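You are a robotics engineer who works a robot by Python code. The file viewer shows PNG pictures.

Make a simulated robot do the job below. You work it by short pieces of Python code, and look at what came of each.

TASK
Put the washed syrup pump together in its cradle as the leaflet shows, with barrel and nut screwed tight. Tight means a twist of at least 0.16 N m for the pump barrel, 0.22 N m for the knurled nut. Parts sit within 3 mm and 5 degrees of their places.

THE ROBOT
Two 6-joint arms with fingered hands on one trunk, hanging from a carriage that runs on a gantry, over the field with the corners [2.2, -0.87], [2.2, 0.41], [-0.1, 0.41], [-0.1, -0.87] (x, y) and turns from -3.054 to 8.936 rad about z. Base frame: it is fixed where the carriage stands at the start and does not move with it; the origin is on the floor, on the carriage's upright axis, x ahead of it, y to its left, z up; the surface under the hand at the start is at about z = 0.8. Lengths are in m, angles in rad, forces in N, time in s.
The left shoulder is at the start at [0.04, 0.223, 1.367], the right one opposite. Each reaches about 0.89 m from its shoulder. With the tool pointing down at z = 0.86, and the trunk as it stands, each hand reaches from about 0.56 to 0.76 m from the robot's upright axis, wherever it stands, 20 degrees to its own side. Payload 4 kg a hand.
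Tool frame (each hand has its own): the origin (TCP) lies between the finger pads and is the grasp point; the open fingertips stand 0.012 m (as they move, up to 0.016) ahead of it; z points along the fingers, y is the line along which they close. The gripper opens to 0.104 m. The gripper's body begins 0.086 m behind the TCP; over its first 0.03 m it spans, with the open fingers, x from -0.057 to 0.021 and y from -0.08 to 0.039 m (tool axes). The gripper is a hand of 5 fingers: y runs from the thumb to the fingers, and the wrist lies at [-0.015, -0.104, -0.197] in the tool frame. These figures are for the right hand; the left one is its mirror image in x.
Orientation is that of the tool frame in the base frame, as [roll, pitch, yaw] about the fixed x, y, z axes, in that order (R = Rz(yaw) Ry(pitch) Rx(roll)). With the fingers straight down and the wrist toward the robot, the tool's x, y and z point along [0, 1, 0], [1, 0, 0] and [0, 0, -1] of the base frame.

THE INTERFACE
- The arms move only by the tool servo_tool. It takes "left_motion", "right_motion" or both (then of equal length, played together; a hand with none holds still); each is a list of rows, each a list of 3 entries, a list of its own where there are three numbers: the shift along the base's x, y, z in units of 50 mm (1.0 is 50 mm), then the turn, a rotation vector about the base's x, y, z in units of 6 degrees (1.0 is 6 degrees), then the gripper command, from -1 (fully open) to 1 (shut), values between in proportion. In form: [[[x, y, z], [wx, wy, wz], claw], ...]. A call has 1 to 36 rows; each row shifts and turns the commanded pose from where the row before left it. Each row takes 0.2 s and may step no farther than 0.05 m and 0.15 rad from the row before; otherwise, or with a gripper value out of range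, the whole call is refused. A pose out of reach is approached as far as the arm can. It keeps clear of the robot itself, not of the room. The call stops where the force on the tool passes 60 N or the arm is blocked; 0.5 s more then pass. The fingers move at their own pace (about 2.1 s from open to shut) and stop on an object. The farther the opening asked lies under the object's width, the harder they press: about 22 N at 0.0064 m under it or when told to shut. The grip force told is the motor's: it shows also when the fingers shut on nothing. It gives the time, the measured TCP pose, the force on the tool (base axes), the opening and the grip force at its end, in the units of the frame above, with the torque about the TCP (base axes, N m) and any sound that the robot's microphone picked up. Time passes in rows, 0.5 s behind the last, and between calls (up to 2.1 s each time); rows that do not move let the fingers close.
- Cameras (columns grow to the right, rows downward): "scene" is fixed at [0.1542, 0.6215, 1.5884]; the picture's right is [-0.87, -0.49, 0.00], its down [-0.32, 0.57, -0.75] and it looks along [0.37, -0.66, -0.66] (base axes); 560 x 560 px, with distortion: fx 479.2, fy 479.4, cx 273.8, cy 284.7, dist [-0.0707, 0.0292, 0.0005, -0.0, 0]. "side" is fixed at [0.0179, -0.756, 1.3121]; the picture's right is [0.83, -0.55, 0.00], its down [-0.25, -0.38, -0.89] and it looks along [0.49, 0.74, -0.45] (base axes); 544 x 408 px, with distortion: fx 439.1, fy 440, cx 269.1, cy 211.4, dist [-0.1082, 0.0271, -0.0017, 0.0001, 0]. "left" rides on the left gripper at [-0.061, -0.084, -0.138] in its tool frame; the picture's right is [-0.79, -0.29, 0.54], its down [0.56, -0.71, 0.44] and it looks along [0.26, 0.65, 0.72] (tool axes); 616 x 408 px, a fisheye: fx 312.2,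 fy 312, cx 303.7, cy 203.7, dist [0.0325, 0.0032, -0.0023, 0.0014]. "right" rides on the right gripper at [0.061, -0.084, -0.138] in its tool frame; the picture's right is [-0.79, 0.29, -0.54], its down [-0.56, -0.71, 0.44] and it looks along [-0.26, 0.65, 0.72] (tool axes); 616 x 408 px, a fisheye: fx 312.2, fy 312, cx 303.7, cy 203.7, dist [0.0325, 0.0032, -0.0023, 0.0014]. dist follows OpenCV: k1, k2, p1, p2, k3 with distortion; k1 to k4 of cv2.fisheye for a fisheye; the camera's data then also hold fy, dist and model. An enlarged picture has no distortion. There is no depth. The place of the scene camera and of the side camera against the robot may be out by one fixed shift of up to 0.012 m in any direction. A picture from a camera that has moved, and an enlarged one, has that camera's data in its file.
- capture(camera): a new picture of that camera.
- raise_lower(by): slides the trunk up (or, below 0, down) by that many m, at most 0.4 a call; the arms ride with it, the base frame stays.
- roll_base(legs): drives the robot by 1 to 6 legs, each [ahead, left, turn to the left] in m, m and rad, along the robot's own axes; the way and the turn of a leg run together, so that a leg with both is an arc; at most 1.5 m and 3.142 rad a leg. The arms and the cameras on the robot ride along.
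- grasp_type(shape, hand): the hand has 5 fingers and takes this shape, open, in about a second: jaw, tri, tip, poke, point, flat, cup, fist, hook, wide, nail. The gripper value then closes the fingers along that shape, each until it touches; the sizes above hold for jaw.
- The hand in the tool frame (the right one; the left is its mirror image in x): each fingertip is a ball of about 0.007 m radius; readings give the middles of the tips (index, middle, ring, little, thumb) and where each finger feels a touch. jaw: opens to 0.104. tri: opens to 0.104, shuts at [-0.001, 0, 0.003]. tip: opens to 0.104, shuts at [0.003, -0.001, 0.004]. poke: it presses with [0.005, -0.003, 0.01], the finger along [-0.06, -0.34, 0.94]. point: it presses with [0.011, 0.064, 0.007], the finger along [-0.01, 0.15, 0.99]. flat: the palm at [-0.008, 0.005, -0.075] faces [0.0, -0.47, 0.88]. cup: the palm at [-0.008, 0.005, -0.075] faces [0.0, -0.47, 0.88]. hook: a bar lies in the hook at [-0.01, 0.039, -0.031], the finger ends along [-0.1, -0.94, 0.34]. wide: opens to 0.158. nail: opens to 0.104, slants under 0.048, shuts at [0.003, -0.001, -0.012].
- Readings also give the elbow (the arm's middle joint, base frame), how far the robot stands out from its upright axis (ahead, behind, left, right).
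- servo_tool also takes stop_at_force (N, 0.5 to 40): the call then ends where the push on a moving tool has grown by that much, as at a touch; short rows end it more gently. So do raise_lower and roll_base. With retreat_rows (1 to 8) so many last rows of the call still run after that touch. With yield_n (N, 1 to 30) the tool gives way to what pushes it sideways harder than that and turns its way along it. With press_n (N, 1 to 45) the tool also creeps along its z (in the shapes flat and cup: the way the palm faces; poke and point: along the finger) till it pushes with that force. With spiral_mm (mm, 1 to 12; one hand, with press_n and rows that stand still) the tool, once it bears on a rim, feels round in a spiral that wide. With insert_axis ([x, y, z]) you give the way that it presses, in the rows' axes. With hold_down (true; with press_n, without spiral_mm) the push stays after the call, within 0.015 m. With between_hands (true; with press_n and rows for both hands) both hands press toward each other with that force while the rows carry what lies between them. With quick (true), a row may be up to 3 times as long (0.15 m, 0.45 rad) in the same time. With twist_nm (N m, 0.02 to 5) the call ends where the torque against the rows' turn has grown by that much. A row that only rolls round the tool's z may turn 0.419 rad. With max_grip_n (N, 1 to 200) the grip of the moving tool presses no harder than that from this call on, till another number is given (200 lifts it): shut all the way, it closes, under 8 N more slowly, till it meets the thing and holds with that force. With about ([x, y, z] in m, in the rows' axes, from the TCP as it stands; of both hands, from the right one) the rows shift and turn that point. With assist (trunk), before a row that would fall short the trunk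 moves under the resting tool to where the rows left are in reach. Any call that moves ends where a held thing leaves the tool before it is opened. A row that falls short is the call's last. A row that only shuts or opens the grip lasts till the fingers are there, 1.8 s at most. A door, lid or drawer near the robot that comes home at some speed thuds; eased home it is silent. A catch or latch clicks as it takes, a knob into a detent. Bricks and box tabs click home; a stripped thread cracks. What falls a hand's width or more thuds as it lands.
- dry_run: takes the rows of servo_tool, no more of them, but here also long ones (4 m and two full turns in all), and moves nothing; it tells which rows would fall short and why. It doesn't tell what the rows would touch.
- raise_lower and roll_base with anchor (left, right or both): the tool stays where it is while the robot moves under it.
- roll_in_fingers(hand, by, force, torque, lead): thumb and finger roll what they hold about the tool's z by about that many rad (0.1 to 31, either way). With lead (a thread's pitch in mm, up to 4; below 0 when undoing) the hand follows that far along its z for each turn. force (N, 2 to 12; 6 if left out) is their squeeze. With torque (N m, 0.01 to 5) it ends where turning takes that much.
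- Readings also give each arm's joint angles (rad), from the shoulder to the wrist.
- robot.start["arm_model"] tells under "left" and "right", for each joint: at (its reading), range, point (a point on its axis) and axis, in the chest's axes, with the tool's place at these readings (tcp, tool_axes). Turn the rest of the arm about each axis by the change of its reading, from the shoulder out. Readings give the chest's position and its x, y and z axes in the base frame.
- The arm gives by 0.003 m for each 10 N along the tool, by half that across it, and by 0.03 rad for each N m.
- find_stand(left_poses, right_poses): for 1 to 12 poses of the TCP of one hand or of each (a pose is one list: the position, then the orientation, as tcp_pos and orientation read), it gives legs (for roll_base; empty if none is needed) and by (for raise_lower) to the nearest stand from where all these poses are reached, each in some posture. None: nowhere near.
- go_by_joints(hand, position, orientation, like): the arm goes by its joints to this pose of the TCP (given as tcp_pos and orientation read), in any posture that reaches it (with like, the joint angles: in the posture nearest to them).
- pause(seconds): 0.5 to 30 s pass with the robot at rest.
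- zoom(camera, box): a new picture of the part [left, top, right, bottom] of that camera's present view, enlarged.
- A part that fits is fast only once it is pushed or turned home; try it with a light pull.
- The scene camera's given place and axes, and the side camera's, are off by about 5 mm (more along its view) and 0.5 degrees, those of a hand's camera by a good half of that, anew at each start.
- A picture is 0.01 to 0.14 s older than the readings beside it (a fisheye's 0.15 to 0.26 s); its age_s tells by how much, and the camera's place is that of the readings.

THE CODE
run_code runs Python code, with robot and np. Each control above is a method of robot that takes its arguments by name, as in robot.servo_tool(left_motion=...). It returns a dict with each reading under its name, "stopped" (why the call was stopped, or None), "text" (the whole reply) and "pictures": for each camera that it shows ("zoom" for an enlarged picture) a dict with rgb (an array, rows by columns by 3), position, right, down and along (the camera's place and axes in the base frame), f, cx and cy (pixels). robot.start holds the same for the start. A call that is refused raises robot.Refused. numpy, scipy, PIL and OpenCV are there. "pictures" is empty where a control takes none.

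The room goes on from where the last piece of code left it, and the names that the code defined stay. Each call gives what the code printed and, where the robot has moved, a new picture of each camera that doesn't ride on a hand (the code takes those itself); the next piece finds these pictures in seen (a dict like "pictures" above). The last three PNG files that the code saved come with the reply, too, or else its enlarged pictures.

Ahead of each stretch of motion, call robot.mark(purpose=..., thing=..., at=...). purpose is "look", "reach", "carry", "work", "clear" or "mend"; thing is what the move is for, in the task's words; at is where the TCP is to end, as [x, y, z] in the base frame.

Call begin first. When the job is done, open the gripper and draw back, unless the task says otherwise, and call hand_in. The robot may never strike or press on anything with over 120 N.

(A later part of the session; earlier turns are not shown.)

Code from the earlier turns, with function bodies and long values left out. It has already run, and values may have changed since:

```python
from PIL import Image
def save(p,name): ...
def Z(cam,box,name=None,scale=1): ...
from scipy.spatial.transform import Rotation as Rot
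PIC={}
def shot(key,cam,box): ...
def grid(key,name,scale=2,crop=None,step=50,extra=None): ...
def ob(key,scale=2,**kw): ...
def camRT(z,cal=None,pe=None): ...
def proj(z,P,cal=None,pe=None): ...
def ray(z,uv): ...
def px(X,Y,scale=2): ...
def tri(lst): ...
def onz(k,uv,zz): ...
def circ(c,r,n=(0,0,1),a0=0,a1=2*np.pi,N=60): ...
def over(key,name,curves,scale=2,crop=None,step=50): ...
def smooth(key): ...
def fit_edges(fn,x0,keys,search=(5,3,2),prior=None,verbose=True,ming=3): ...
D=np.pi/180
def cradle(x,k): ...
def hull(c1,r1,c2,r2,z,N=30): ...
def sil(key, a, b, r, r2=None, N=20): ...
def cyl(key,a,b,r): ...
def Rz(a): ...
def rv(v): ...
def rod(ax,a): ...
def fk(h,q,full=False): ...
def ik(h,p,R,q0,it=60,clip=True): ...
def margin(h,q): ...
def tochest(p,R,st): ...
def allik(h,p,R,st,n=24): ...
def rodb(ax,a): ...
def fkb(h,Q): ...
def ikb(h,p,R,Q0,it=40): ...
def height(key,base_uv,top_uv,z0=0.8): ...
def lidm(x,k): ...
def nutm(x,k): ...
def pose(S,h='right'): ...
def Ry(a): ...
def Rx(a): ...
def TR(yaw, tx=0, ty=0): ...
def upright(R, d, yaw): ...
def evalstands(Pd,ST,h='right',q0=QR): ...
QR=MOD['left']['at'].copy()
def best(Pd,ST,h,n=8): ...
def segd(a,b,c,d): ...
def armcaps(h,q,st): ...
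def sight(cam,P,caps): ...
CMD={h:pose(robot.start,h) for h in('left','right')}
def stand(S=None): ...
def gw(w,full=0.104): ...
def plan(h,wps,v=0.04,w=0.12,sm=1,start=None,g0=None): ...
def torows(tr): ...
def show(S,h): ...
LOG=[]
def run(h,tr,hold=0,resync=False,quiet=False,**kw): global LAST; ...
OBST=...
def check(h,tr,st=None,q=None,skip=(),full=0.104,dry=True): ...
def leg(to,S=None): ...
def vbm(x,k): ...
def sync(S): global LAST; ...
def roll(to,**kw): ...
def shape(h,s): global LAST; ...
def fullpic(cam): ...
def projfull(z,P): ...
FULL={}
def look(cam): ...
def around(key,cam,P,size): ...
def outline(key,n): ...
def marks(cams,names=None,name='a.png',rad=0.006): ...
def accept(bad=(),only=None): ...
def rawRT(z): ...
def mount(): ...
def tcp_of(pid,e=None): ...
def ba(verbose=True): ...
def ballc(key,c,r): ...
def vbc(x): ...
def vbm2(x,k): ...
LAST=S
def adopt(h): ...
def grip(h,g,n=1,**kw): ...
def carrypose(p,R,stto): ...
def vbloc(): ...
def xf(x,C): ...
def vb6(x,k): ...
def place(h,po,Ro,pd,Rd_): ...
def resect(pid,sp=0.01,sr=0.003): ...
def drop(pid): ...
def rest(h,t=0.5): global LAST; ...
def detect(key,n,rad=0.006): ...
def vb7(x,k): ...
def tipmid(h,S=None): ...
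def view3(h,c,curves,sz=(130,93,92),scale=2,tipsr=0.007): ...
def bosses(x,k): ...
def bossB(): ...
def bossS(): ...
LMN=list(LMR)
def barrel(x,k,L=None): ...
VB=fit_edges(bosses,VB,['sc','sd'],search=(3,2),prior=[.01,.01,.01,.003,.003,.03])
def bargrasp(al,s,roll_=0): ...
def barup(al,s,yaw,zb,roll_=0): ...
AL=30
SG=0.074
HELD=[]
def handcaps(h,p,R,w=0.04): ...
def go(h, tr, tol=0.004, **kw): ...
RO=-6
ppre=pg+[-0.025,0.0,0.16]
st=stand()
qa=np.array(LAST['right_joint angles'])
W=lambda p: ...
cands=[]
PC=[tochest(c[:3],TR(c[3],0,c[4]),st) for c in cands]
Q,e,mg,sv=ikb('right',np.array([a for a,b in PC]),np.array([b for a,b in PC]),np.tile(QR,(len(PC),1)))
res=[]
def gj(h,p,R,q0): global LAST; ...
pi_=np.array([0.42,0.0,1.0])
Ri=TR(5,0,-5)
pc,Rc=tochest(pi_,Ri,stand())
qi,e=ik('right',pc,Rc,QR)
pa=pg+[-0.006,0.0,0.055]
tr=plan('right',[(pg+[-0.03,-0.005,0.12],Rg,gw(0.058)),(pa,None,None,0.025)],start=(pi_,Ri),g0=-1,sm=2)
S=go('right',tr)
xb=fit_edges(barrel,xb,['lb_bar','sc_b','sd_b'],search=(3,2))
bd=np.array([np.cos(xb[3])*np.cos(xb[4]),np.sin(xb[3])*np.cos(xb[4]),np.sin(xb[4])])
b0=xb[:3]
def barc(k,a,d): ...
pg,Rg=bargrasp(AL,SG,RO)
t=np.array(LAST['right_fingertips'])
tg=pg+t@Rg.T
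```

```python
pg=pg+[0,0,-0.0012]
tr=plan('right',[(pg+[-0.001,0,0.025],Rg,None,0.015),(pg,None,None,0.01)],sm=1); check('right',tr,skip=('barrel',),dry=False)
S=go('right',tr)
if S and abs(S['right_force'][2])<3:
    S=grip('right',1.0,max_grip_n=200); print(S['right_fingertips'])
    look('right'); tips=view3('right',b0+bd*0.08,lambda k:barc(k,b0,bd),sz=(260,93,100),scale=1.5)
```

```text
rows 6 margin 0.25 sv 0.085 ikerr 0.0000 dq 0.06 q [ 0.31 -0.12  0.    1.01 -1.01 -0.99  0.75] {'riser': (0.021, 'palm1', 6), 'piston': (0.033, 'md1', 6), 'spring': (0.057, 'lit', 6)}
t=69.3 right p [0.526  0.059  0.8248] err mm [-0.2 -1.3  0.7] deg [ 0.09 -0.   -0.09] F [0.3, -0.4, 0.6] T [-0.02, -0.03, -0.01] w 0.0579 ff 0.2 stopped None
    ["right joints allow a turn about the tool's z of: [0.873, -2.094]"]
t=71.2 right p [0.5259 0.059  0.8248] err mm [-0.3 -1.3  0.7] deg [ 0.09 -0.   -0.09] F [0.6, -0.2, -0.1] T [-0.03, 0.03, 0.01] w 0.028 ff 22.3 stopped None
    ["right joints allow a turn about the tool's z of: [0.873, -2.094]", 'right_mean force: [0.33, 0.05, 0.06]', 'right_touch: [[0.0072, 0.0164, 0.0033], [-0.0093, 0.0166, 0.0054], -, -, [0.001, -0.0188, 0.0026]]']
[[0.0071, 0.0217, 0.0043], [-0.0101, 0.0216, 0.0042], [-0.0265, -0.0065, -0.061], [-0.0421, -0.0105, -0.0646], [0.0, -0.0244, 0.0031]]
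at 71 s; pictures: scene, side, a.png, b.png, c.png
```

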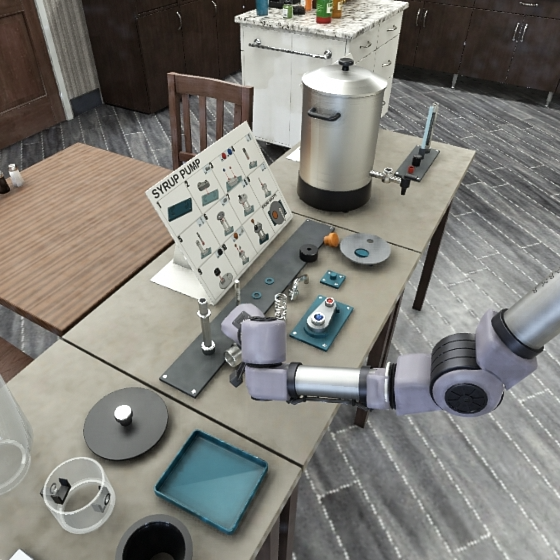

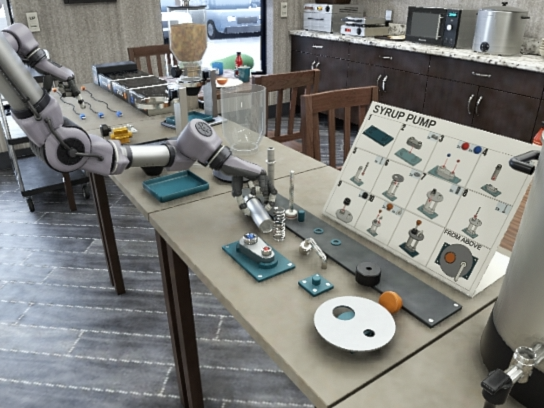

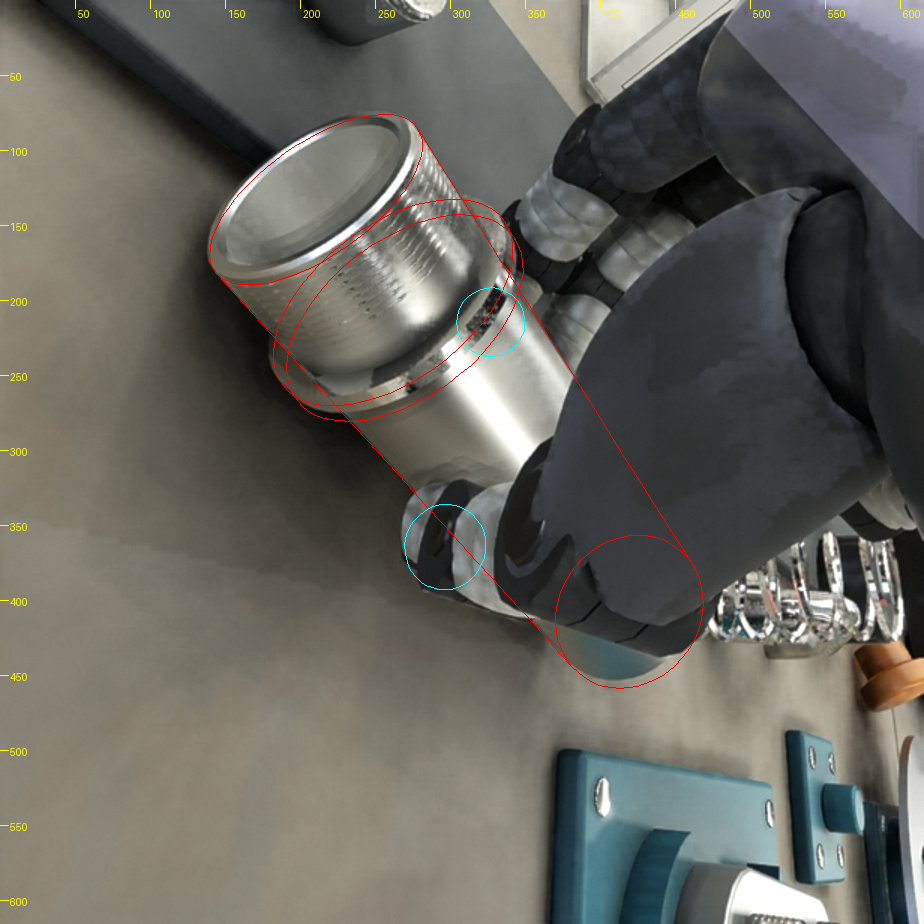

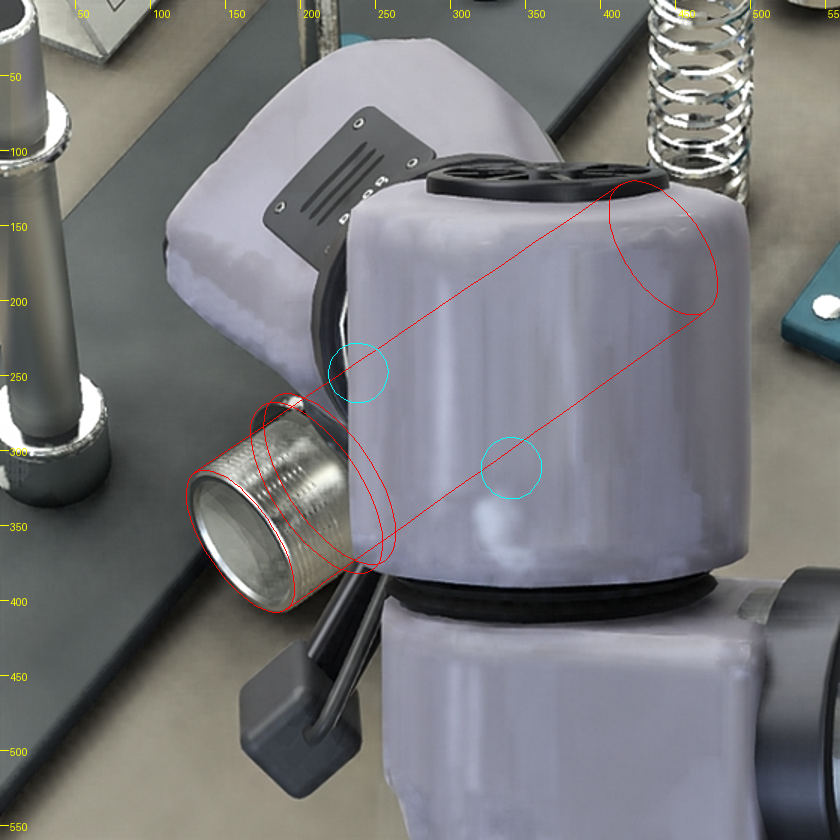

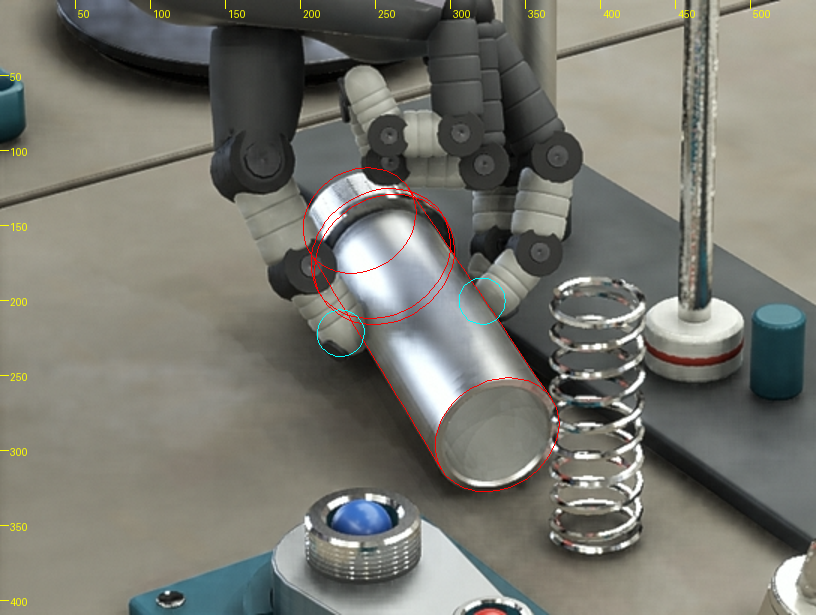

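```python
pg,Rg=CMD['right']
VB[:3]+=[-0.0005,-0.0004,0.0012]
def objup(p,R,a,d,yaw,foot):
    R2=upright(R,-d,yaw); Q=R2@R.T; return np.array(foot)+Q@(p-a),R2
pu,Ru=objup(pg,Rg,b0,bd,-62,bossB()+[0,0,0.018])
HELD[:]=[(Rg.T@(b0+bd*0.015-pg),Rg.T@(b0+bd*0.126-pg),0.02)]
robot.mark(purpose='carry',thing='pump barrel',at=(pu-[0,0,0.02]).tolist())
tr=plan('right',[(pg+[-0.004,0.002,0.03],None,None,0.012),(pg+[-0.035,0.0,0.10],rv(Rot.from_matrix(Ru@Rg.T).as_rotvec()*0.2)@Rg,None,0.03),(pu+[0,0.008,0.022],Ru,None),(pu,None,None,0.012)],sm=2,w=0.11)
check('right',tr,skip=('barrel',))
S=go('right',tr)
if S:
    rest('right'); marks(['right'],names=LMN,name='d.png'); save(FULL['right'],'e.png')
    foot=bossB()+[0,0,0.018]; look('scene'); look('side')
    around('sc','scene',foot+[0,0,0.055],110); around('sd','side',foot+[0,0,0.055],135)
    for k,n in zip(['sc','sd'],'ab'): over(k,n+'.png',barc(k,foot,np.array([0,0,1.]))+[circ(bossB(),0.015)],scale=2)
    Image.open('d.png').save('c.png')
```

```text
rows 23 margin 0.23 sv 0.073 ikerr 0.0000 dq 0.17 q [-0.34  0.2   0.    1.78 -0.95 -0.83  2.61] {'riser': (0.021, 'palm1', 1), 'piston': (0.042, 'lit', 0), 'spring': (0.015, 'held0', 0), 'vb': (0.014, 'held0', 23), 'table': (-0.001, 'held0', 0)}
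  dry: every row is in reach
right fingertips at the last pose, as now bent (base frame): [[0.439, -0.084, 0.939], [0.431, -0.085, 0.924], [0.363, -0.065, 0.942], [0.351, -0.064, 0.931], [0.429, -0.04, 0.933]]
t=76.1 right p [ 0.4306 -0.0638  0.9346] err mm [ 1.9  0.  -0.7] deg [ 0.09  0.14 -0.02] F [0.0, 0.1, -2.5] T [0.02, 0.0, -0.03] w 0.0273 ff 22.0 stopped None
    ["right joints allow a turn about the tool's z of: [1.047, -0.873]", 'right_touch: [[0.0065, 0.0168, 0.0038], [-0.009, 0.0171, 0.0046], -, -, [-0.0001, -0.0193, 0.0029]]']
t=76.6 right p [ 0.4305 -0.0636  0.9342] err mm [ 1.8  0.2 -1.1] deg [0.09 0.14 0.09] F [0.7, -0.1, -3.0] T [0.0, 0.0, -0.02] w 0.0273 ff 22.4 stopped None
    ['right_mean force: [-0.18, 0.08, -3.27]', 'right_touch: [[0.0071, 0.0166, 0.0036], [-0.0089, 0.0176, 0.0041], -, -, [0.001, -0.0189, 0.0026]]']
at 77 s; pictures: scene, side, a.png, b.png, c.png
```

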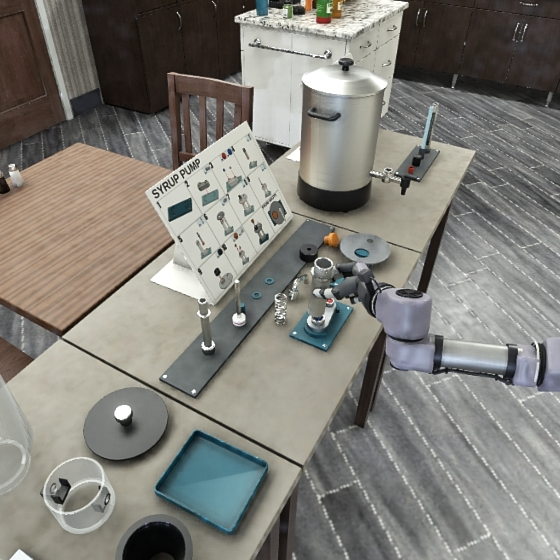

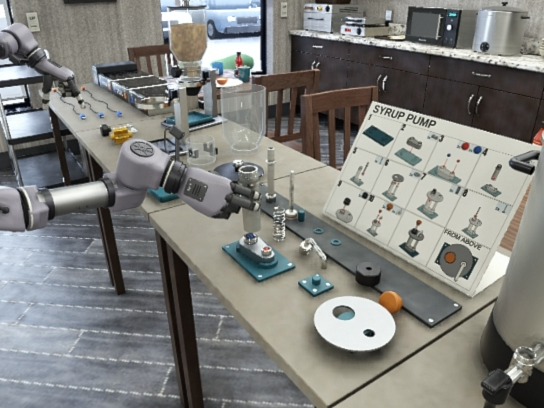

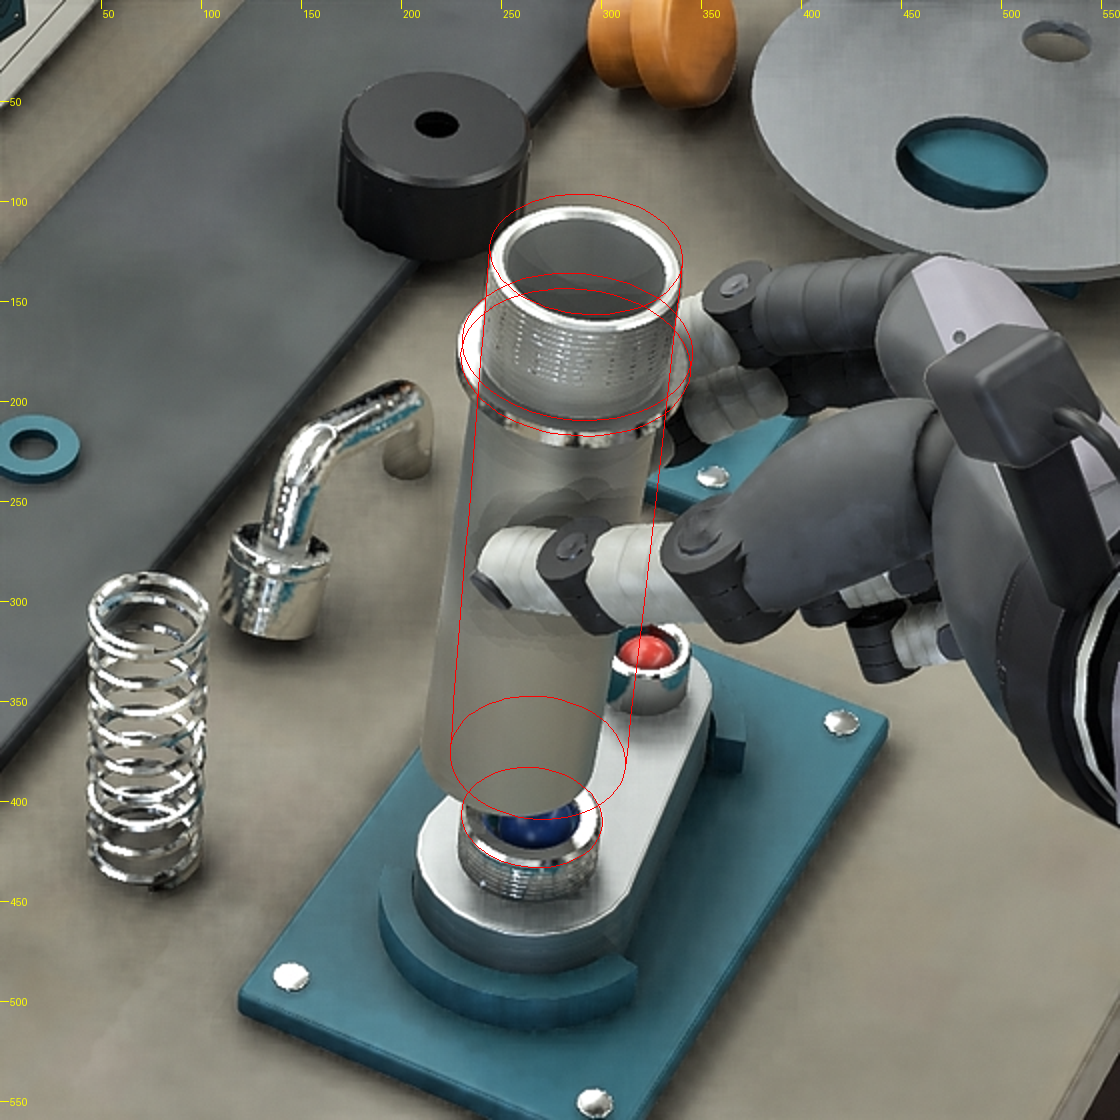

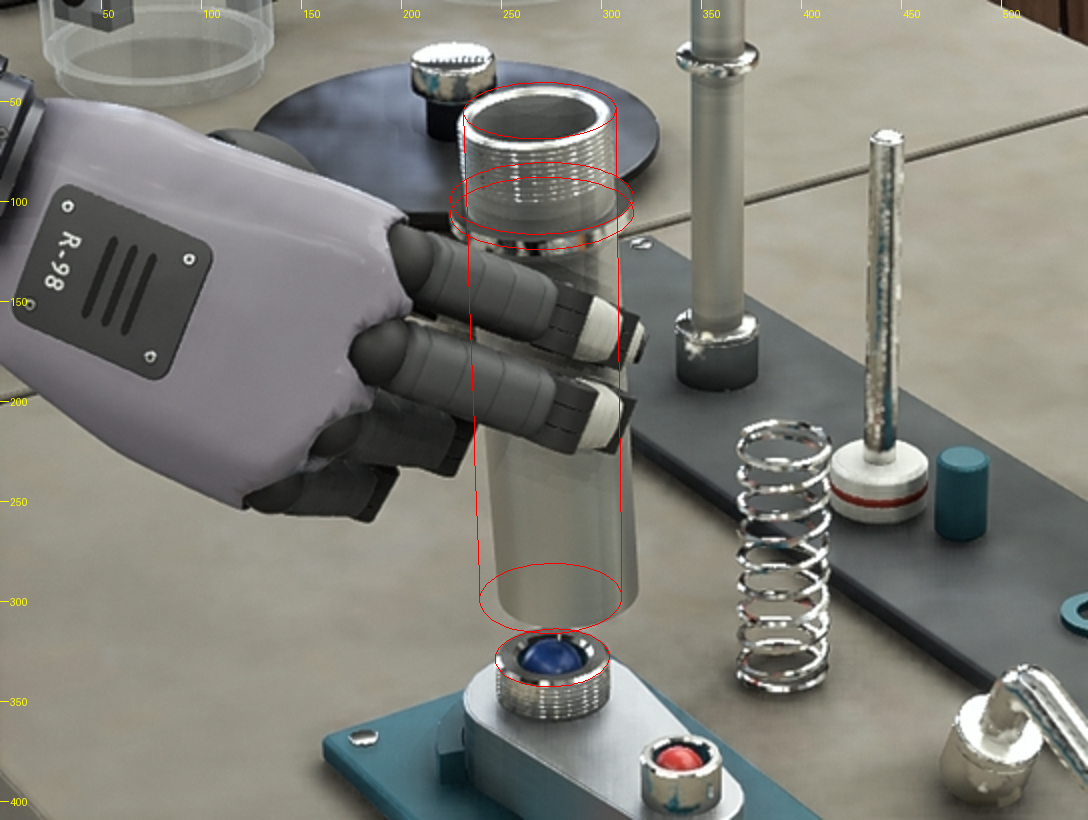

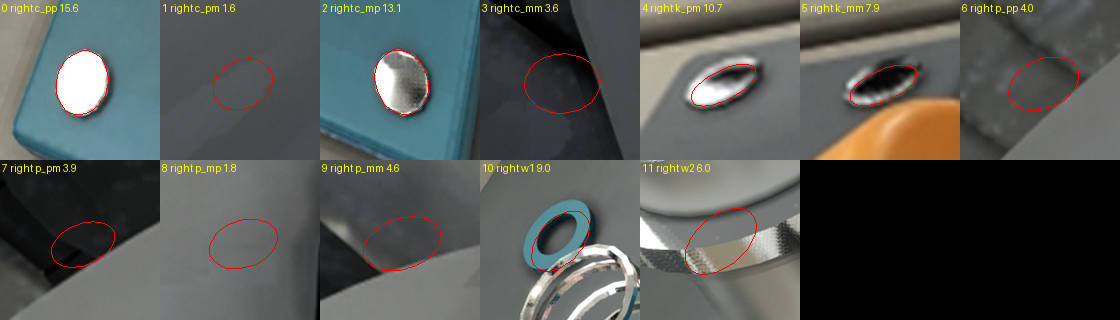

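```python
def arc(key,c,r,d,half=70,near=True,N=30):
    # arc of a circle on the side facing (or away from) the camera
    cam=camRT(PIC[key])[1]; c=np.array(c,float); d=np.array(d,float)/np.linalg.norm(d); v=cam-c; v-=d*(v@d); v/=np.linalg.norm(v); w=np.cross(d,v)
    if not near: v=-v
    t=np.linspace(-half,half,N)*D; return c+r*(np.outer(np.cos(t),v)+np.outer(np.sin(t),w))
def axis(x): d=np.array([x[3],x[4],1.]); return x[:3],d/np.linalg.norm(d)
def barU(x,k):
    a,d=axis(x)
    out=sil(k,a+d*0.002,a+d*0.045,0.0185)+[arc(k,a+d*0.0003,0.0184,d,75)]+sil(k,a+d*0.118,a+d*0.133,0.0181,N=12)+[arc(k,a+d*0.1358,0.0178,d,80,False),arc(k,a+d*0.109,0.0225,d,85)]
    return out
x0=np.r_[tri([('sc',px(506,751)),('sd',px(567,593))]),0,0]; top=tri([('sc',px(585,268)),('sd',px(536,115))]); x0[3:]=((top-x0[:3])/(top-x0[:3])[2])[:2]; print(x0,top)
xU=fit_edges(barU,x0,['sc','sd'],search=(4,3,2)); print(xU[3:]/D)
def vb8(x,k):
    T,Bo,cb_,cs=xf(x,vbloc()); B=x[:3]; S_=x[:3]+Rz(x[5])@[0,-0.06,0]; Z=np.array([0,0,1.])
    return [T[2:44] if k=='sc' else T[14:58]]+sil(k,B+Z*0.002,B+Z*0.010,0.015,N=12)+sil(k,S_+Z*0.002,S_+Z*0.01,0.010,N=12)+([cs] if k=='sd' else [])
VB=fit_edges(vb8,np.r_[VB[:3],0,0,VB[5]],['sc','sd'],search=(3,2),prior=[.01,.01,.01,.001,.001,.03]); print(bossB(),bossS())
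for k,n in zip(['sc','sd'],'ab'): over(k,n+'.png',barU(xU,k)+[(c,(0,255,0)) for c in vb8(VB,k)],scale=2.6,crop=(170,90,400,510) if k=='sc' else (170,20,400,410))
```

```text
[ 0.4373 -0.0625  0.8585 -0.0503  0.0018] [ 0.4305 -0.0622  0.9934]
fit [ 0.4374 -0.0624  0.8582 -0.0545  0.0008] med res 0.26 299
[-3.125   0.0454]
fit [ 0.4312 -0.0636  0.8295  0.     -0.0001  0.0117] med res 0.24 228
[ 0.4312 -0.0636  0.8415] [ 0.4319 -0.1236  0.8415]
at 77 s; pictures: a.png, b.png
```

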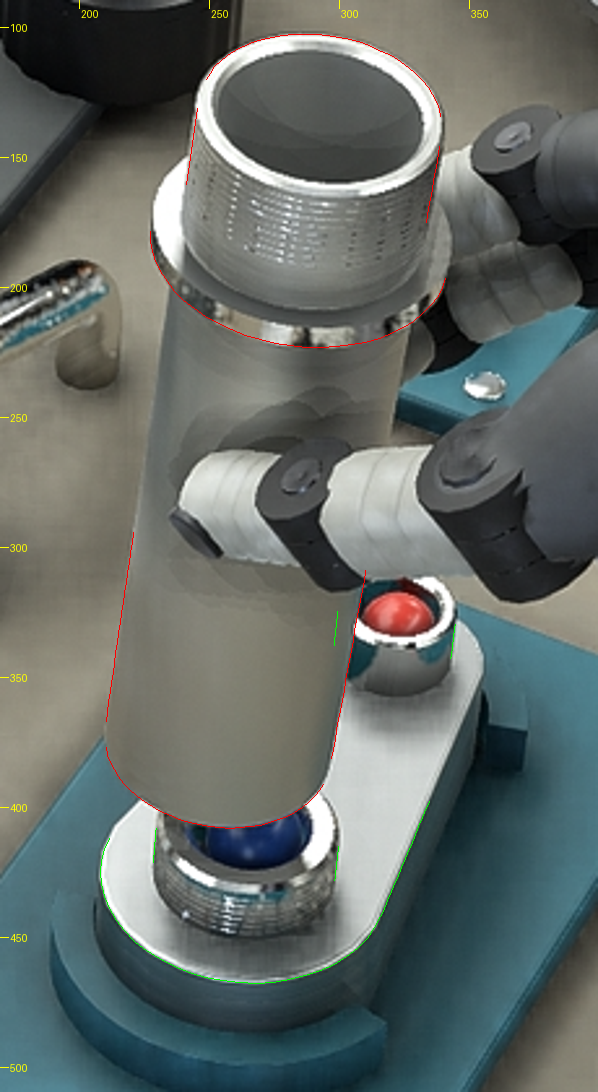

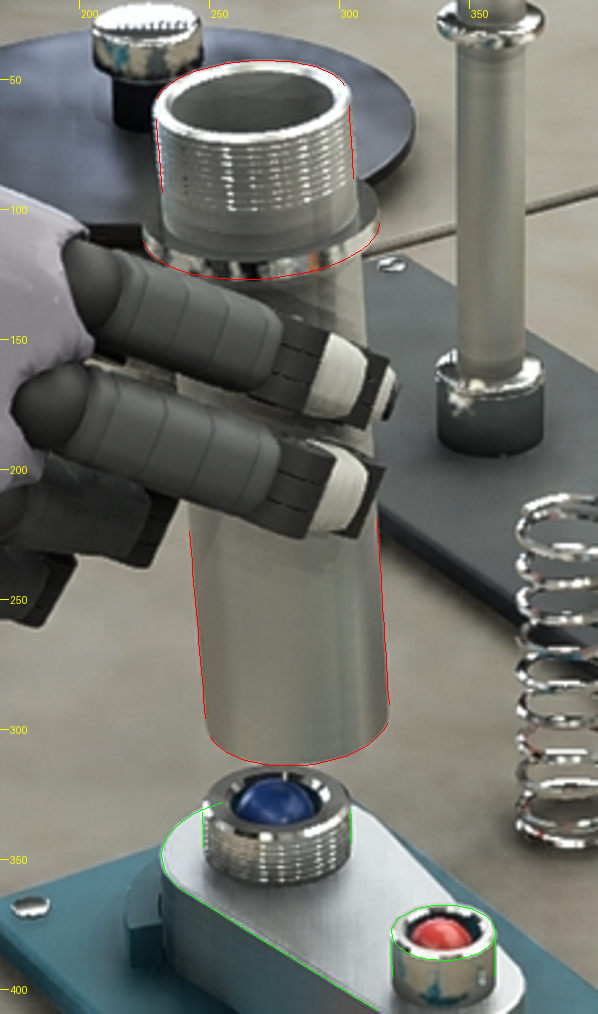

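```python
def alignR(d):
    a=np.cross(d,[0,0,1.]); n=np.linalg.norm(a); return rv(a/n*np.arcsin(min(1,n))) if n>1e-9 else np.eye(3)
def correct(h,a,d,foot,yaw=0):
    p,R=CMD[h]; Q=Rz(yaw*D)@alignR(d); return np.array(foot)+Q@(p-a),Q@R
CMD['right']=pose(LAST,'right')
a,d=axis(xU); p1,R1=correct('right',a,d,bossB()+[0,0,0.0035])
tr=plan('right',[(p1,R1,None,0.005)],w=0.02,sm=1); S=go('right',tr); rest('right')
def measbar(x0,scale=2.6):
    look('scene'); look('side'); c=np.r_[bossB()[:2],0.905]
    around('sc','scene',c,105); around('sd','side',c,130)
    x=fit_edges(barU,x0,['sc','sd'],search=(5,3,2)); print('off mm',((x[:3]-bossB())*1000).round(2),'tilt deg',(x[3:]/D).round(2))
    for k,n in zip(['sc','sd'],'ab'): over(k,n+'.png',barU(x,k)+[(c,(0,255,0)) for c in vb8(VB,k)],scale=scale,crop=(170,90,400,510) if k=='sc' else (170,20,400,410))
    return x
xU=measbar(np.r_[bossB()+[0,0,0.0035],0,0])
```

```text
t=78.0 right p [ 0.4278 -0.066   0.9218] err mm [-0.7 -1.1  0.5] deg [ 0.25 -0.32  0.05] F [0.1, -0.5, -2.2] T [-0.01, 0.02, -0.02] w 0.0274 ff 21.9 stopped None
    ["right joints allow a turn about the tool's z of: [1.047, -0.873]", 'right_touch: [[0.0066, 0.0172, 0.0042], [-0.0093, 0.0169, 0.0049], -, -, [0.0009, -0.0187, 0.003]]']
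t=78.5 right p [ 0.4278 -0.066   0.9219] err mm [-0.7 -1.1  0.6] deg [ 0.25 -0.32  0.05] F [0.0, 0.3, -3.6] T [0.01, -0.03, -0.03] w 0.0274 ff 22.0 stopped None
    ['right_mean force: [0.14, 0.2, -3.1]', 'right_touch: [[0.0067, 0.017, 0.0039], [-0.0094, 0.0171, 0.0059], -, -, [0.0011, -0.0189, 0.0026]]']
fit [ 0.4315 -0.0615  0.8451 -0.0071 -0.023 ] med res 0.26 303
off mm [0.34 2.11 3.57] tilt deg [-0.4  -1.32]
at 78 s; pictures: scene, side, a.png, b.png
```

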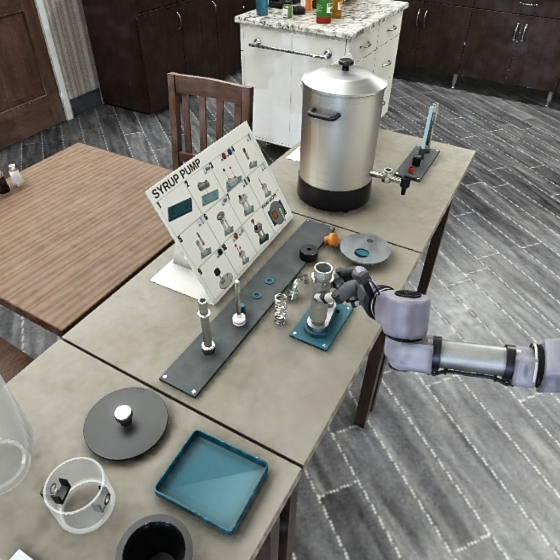

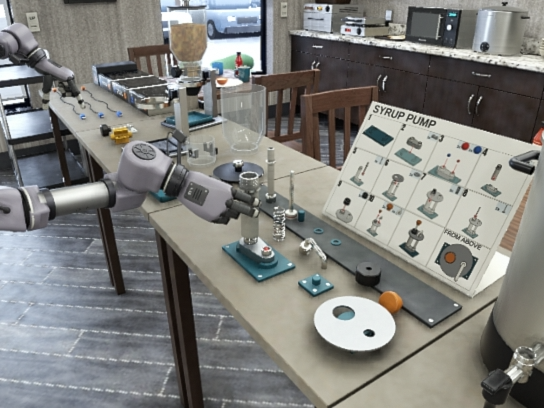

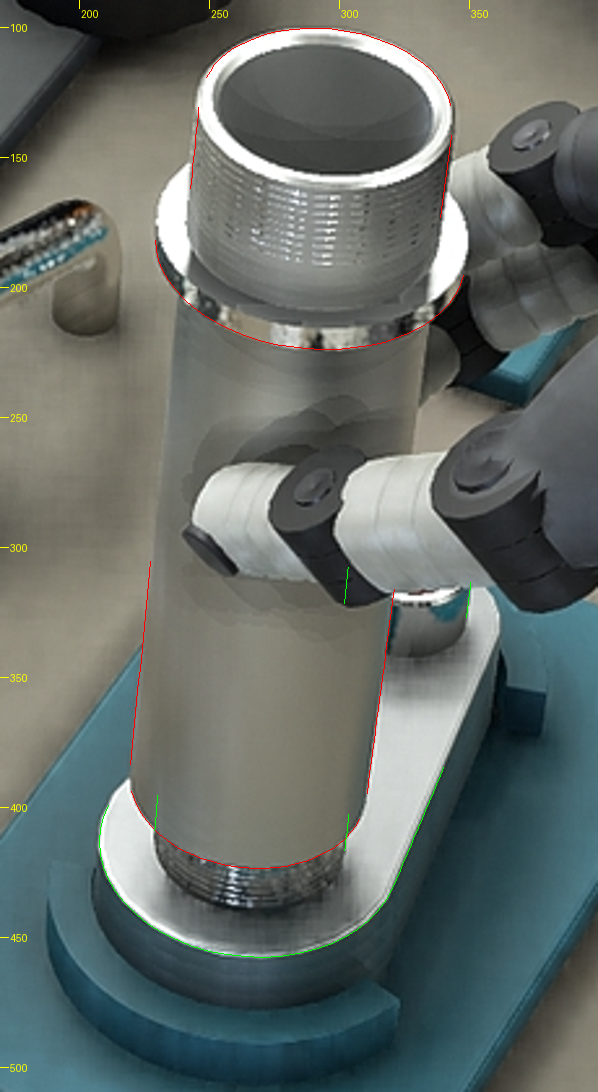

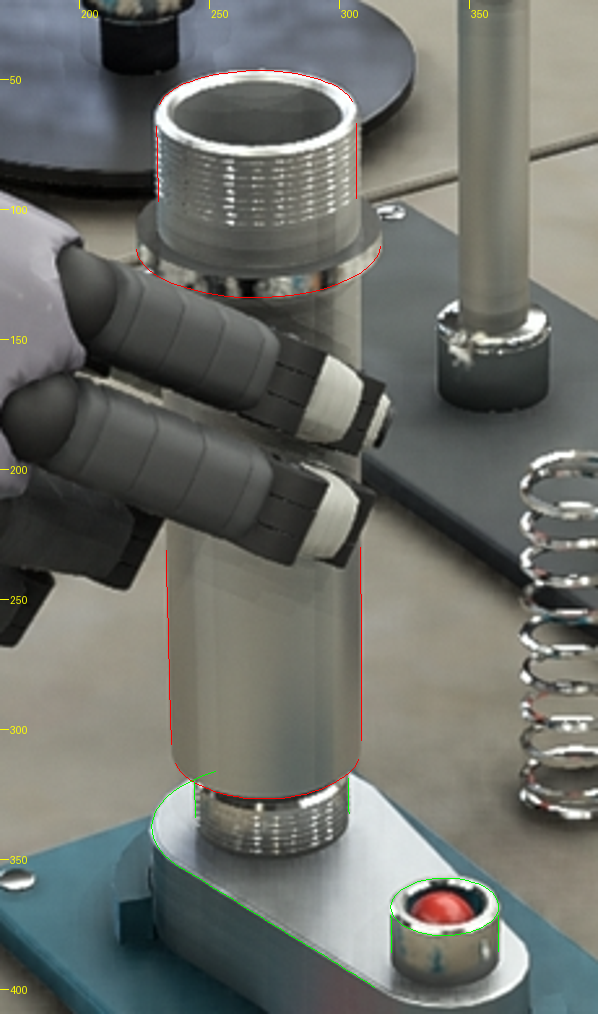

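```python
rest('right'); xU=measbar(xU,1.5); print(LAST['right_fingertips'])
```

```text
t=79.0 right p [ 0.4278 -0.066   0.9219] err mm [-0.7 -1.1  0.6] deg [ 0.25 -0.32  0.05] F [-0.8, 0.2, -3.2] T [0.0, 0.0, 0.02] w 0.0274 ff 22.2 stopped None
    ['right_mean force: [0.02, 0.17, -2.89]', 'right_touch: [[0.0065, 0.0179, 0.0036], [-0.0091, 0.017, 0.0046], -, -, [0.0008, -0.0192, 0.0032]]']
fit [ 0.4315 -0.0615  0.8451 -0.0073 -0.023 ] med res 0.26 304
off mm [0.35 2.11 3.59] tilt deg [-0.42 -1.32]
[[0.0071, 0.0217, 0.0043], [-0.0101, 0.0216, 0.0042], [-0.0272, -0.0041, -0.0655], [-0.043, -0.0067, -0.0715], [0.0018, -0.0229, 0.0036]]
at 79 s; pictures: scene, side, a.png, b.png
```

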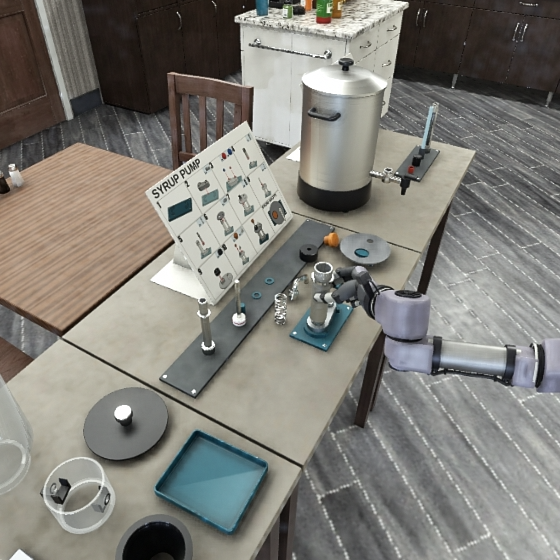

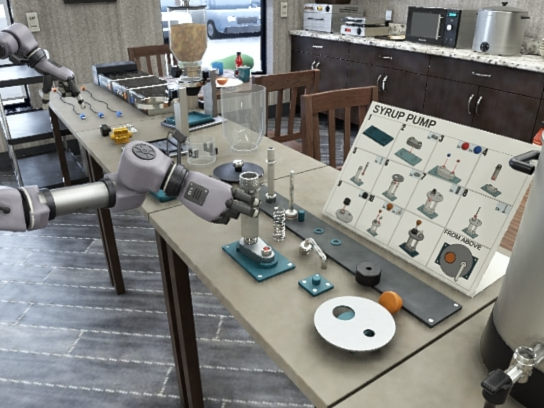

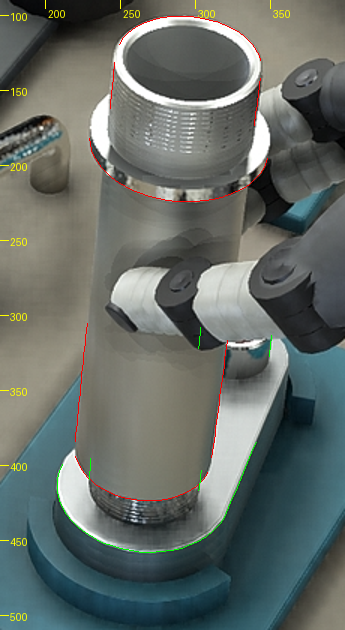

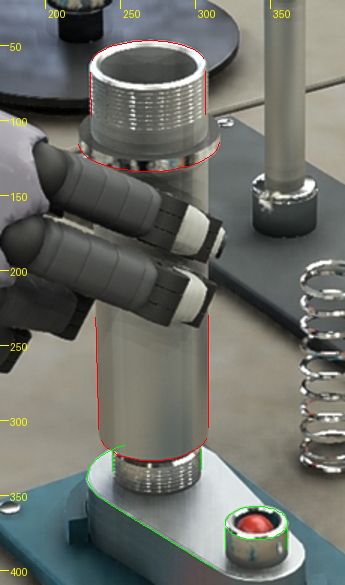

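```python
a,d=axis(xU); p1,R1=correct('right',a,d,bossB()+[0,0,0.0012])
tr=plan('right',[(p1,R1,None,0.002),(p1-[0,0,0.009],None,None,0.002)],w=0.012,sm=0); S=go('right',tr,stop_at_force=5); rest('right'); print(p1)
xU=measbar(np.r_[bossB()+[0,0,LAST['right_tcp_pos'][2]-p1[2]+0.001],0,0],2)
```

```text
t=80.6 right p [ 0.4268 -0.0639  0.9103] err mm [-1.9  1.3  0.3] deg [ 0.13 -0.16 -0.01] F [-1.6, -0.2, -0.7] T [-0.03, -0.01, -0.01] w 0.0274 ff 21.7 stopped None
    ["right joints allow a turn about the tool's z of: [1.047, -0.873]", 'right_touch: [[0.0069, 0.0177, 0.0042], [-0.0093, 0.0172, 0.0048], -, -, [0.0006, -0.0194, 0.0032]]']
t=81.2 right p [ 0.4267 -0.0639  0.9102] err mm [-2.   1.3  0.2] deg [ 0.13 -0.16 -0.01] F [-0.1, 0.2, -1.0] T [-0.04, -0.01, -0.02] w 0.0274 ff 22.1 stopped None
    ['right_mean force: [-0.48, 0.26, -0.67]', 'right_touch: [[0.0075, 0.0179, 0.0043], [-0.0086, 0.0165, 0.0047], -, -, [0.0013, -0.0189, 0.0031]]']
[ 0.4287 -0.0652  0.919 ]
fit [ 0.4312 -0.0637  0.8346 -0.0012  0.0018] med res 0.25 299
off mm [-0.02 -0.1  -6.93] tilt deg [-0.07  0.11]
at 81 s; pictures: scene, side, a.png, b.png
```

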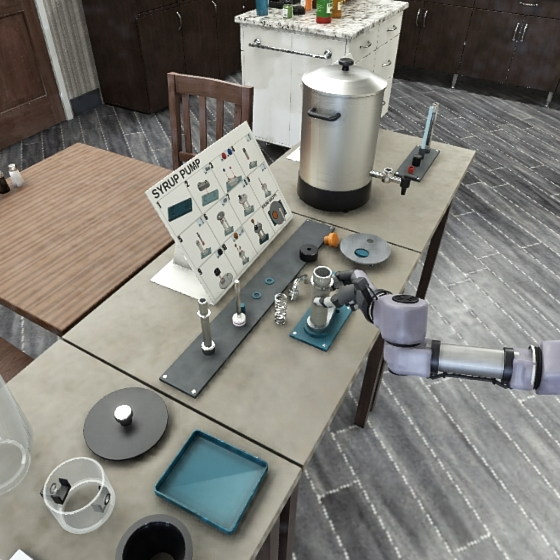

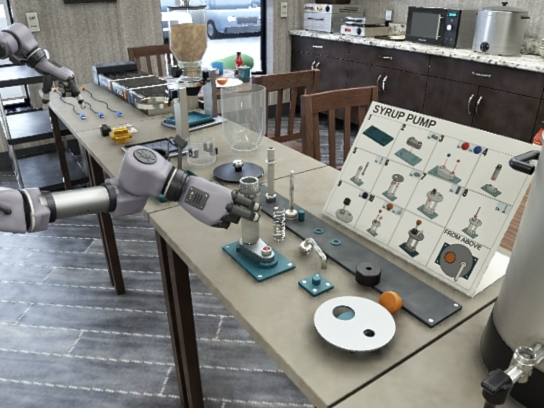

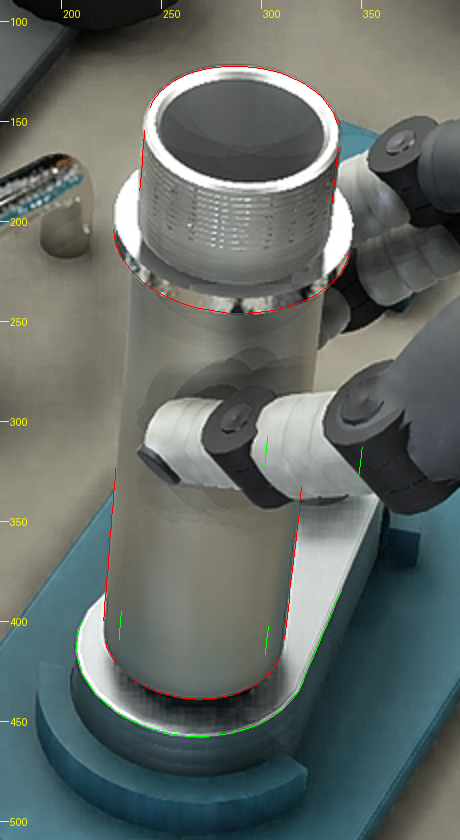

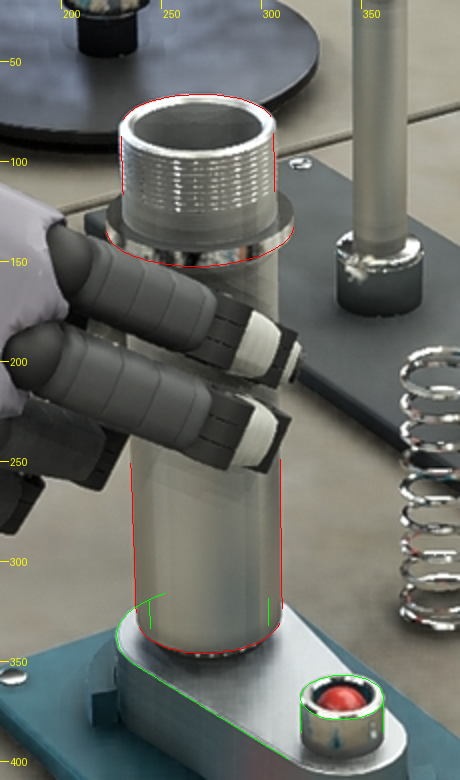

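```python
HELD.clear(); BAX=bossB()[:2].copy()
OBST['barrel']=([*BAX,0.84],[*BAX,0.955],0.0225)
CMD['right']=pose(LAST,'right'); p,R=CMD['right']
back=-R[:,2].copy(); back[2]=0; back/=np.linalg.norm(back)
Rs=TR(20); ax_t=np.array([0.003,-0.001,0.0]); ps=np.r_[BAX,0.9665]-Rs@ax_t
Rm=rv(Rot.from_matrix(Rs@R.T).as_rotvec()*0.35)@R
tr=plan('right',[(p+back*0.04+[0,0,0.012],None,None,0.02),(p+back*0.05+[0,0,0.075],Rm,None,0.03),(ps+[-0.005,0,0.045],Rs,None)],sm=2,g0=gw(0.062)); q=check('right',tr)
```

```text
rows 21 margin 0.31 sv 0.000 ikerr 0.0086 dq 0.29 q [-0.7   1.65  0.    2.1   0.52 -0.46  1.07] {'barrel': (0.006, 'th1', 0), 'vb': (0.051, 'md1', 0)}
  dry: right hand would fall short: row 14, 15, 16, 17 (row 14: the arm can't take that pose from this posture; short by 0.004 m and 0.052 rad; another posture of the arm reaches the last pose; with assist the robot looks for a place from which the rows are in reach)
right fingertips at the last pose, as now bent (base frame): [[0.447, -0.054, 1.008], [0.453, -0.07, 1.008], [0.435, -0.095, 1.076], [0.438, -0.111, 1.082], [0.408, -0.075, 1.008]]
at 81 s; pictures: scene, side
```

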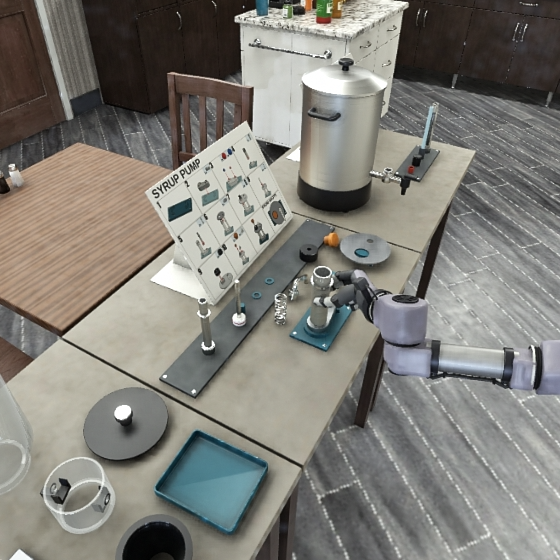

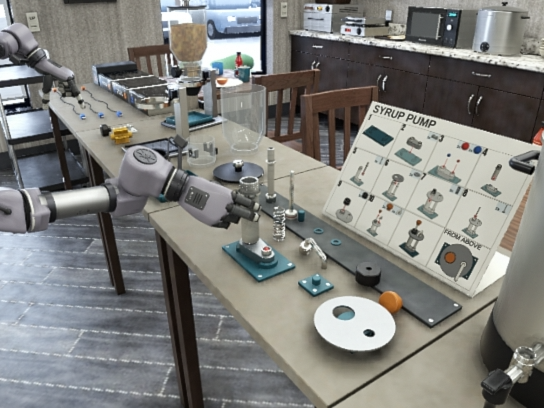

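```python
def yawmap(pos,st=None,h='right',yaws=range(-60,131,10),ty=0):
    st=st or stand(); PC=[tochest(pos,TR(y,0,ty),st) for y in yaws]
    Q,e,mg,sv=ikb(h,np.array([a for a,b in PC]),np.array([b for a,b in PC]),np.tile(QR,(len(PC),1)))
    print(np.round(pos,3),' '.join('%d:%s'%(y,'--' if ee>3e-4 else '%.2f'%min(m_,s_*8)) for y,ee,m_,s_ in zip(yaws,e,mg,sv)))
for z in (0.9665,1.005): yawmap([*BAX,z])
for z in (0.965,0.99): yawmap([0.432,-0.1236,z])
for z in (0.94,1.0): yawmap([0.601,0.11,z])
st2=list(stand()); st2[3]+=0.06
for z in (0.9665,1.005): yawmap([*BAX,z],st2)
for z in (0.965,0.99): yawmap([0.432,-0.1236,z],st2)
```

```text
[ 0.431 -0.064  0.966] -60:0.27 -50:0.34 -40:0.41 -30:0.48 -20:0.45 -10:0.44 0:0.43 10:0.44 20:0.46 30:0.48 40:0.48 50:0.50 60:0.53 70:0.57 80:0.52 90:0.36 100:0.20 110:0.06 120:-- 130:--
[ 0.431 -0.064  1.005] -60:0.16 -50:0.23 -40:0.29 -30:0.37 -20:0.37 -10:0.35 0:0.35 10:0.36 20:0.32 30:0.30 40:0.32 50:0.37 60:0.43 70:0.49 80:0.52 90:0.35 100:0.18 110:0.03 120:-- 130:--
[ 0.432 -0.124  0.965] -60:0.30 -50:0.39 -40:0.50 -30:0.51 -20:0.50 -10:0.44 0:0.38 10:0.32 20:0.29 30:0.30 40:0.35 50:0.40 60:0.46 70:0.50 80:0.53 90:0.36 100:0.19 110:0.05 120:-- 130:--
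[ 0.432 -0.124  0.99 ] -60:0.23 -50:0.32 -40:0.43 -30:0.46 -20:0.40 -10:0.31 0:0.19 10:-- 20:-- 30:-- 40:0.16 50:0.29 60:0.38 70:0.45 80:0.50 90:0.35 100:0.18 110:0.03 120:-- 130:--
[0.601 0.11  0.94 ] -60:0.25 -50:0.26 -40:0.28 -30:0.30 -20:0.32 -10:0.35 0:0.39 10:0.43 20:0.48 30:0.52 40:0.55 50:0.58 60:0.58 70:0.52 80:0.43 90:0.20 100:-- 110:-- 120:-- 130:--
[0.601 0.11  1.   ] -60:0.24 -50:0.25 -40:0.27 -30:0.29 -20:0.32 -10:0.35 0:0.39 10:0.44 20:0.48 30:0.52 40:0.54 50:0.50 60:0.44 70:0.38 80:0.32 90:0.27 100:0.22 110:-- 120:-- 130:--
[ 0.431 -0.064  0.966] -60:0.44 -50:0.52 -40:0.60 -30:0.63 -20:0.60 -10:0.58 0:0.58 10:0.58 20:0.60 30:0.63 40:0.67 50:0.69 60:0.69 70:0.68 80:0.53 90:0.39 100:0.24 110:0.11 120:0.00 130:--
[ 0.431 -0.064  1.005] -60:0.33 -50:0.41 -40:0.48 -30:0.53 -20:0.50 -10:0.49 0:0.48 10:0.49 20:0.51 30:0.54 40:0.56 50:0.57 60:0.59 70:0.62 80:0.52 90:0.37 100:0.22 110:0.08 120:-- 130:--
[ 0.432 -0.124  0.965] -60:0.48 -50:0.57 -40:0.67 -30:0.67 -20:0.65 -10:0.64 0:0.65 10:0.65 20:0.63 30:0.61 40:0.60 50:0.60 60:0.60 70:0.60 80:0.53 90:0.37 100:0.23 110:0.11 120:0.00 130:--
[ 0.432 -0.124  0.99 ] -60:0.40 -50:0.50 -40:0.60 -30:0.60 -20:0.58 -10:0.58 0:0.57 10:0.53 20:0.51 30:0.50 40:0.51 50:0.53 60:0.55 70:0.57 80:0.53 90:0.36 100:0.21 110:0.08 120:-- 130:--
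at 81 s; pictures: none, as the robot has not moved
```

```python
Rs=TR(-15); ps=np.r_[BAX,0.9665]-Rs@ax_t
Rm=rv(Rot.from_matrix(Rs@R.T).as_rotvec()*0.3)@R
tr=plan('right',[(p+back*0.012+[0,0,0.03],None,None,0.02),(p+back*0.012+[0,0,0.078],Rm,None,0.03),(ps+[0,0,0.034],Rs,None)],sm=2,g0=gw(0.07)); q=check('right',tr)
robot.mark(purpose='reach',thing='pump barrel',at=ps.tolist())
if 'every row' in robot.dry_run(right_motion=torows(tr))['text']:
    S=grip('right',gw(0.07)); S=go('right',tr)
    S=shape('right','tip'); rest('right')
    xU=measbar(xU,2)
```

```text
rows 17 margin 0.33 sv 0.060 ikerr 0.0000 dq 0.16 q [-0.09  0.62  0.    2.14  0.23 -1.46  0.73] {'barrel': (0.009, 'th1', 0), 'vb': (0.051, 'md1', 0)}
  dry: every row is in reach
right fingertips at the last pose, as now bent (base frame): [[0.455, -0.068, 0.996], [0.45, -0.084, 0.996], [0.422, -0.094, 1.065], [0.415, -0.109, 1.071], [0.411, -0.062, 0.997]]
t=83.0 right p [ 0.4284 -0.065   0.9097] err mm [ 1.7 -1.1 -0.5] deg [0. 0. 0.] F [-0.2, -1.1, 0.3] T [0.02, -0.01, 0.01] w 0.0697 ff 0.1 stopped None
    ["right joints allow a turn about the tool's z of: [1.047, -0.873]", 'right_mean force: [-0.22, -0.23, 0.22]']
t=86.8 right p [ 0.433  -0.0677  1.    ] err mm [ 1.6 -0.9 -0.5] deg [0.19 0.04 0.11] F [-0.7, -0.3, 1.4] T [0.01, -0.02, 0.02] w 0.0701 ff 0.0 stopped None
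    ["right joints allow a turn about the tool's z of: [1.222, -2.094]"]
tip [[0.0106, 0.0585, 0.0033], [-0.0106, -0.0044, -0.043], [-0.0261, -0.0076, -0.0555], [-0.0425, -0.0097, -0.0626], [0.0006, -0.0587, 0.0007]] 0.093
t=88.3 right p [ 0.433  -0.0677  1.    ] err mm [ 1.6 -0.9 -0.5] deg [ 0.29 -0.04  0.  ] F [-0.3, -0.1, -0.7] T [-0.01, 0.02, -0.03] w 0.0955 ff 0.0 stopped None
    ['right_mean force: [-0.3, 0.02, -0.41]']
fit [ 0.4312 -0.0637  0.8345 -0.0019  0.0022] med res 0.25 301
off mm [-0.   -0.1  -6.96] tilt deg [-0.11  0.13]
at 89 s; pictures: scene, side, a.png, b.png
```

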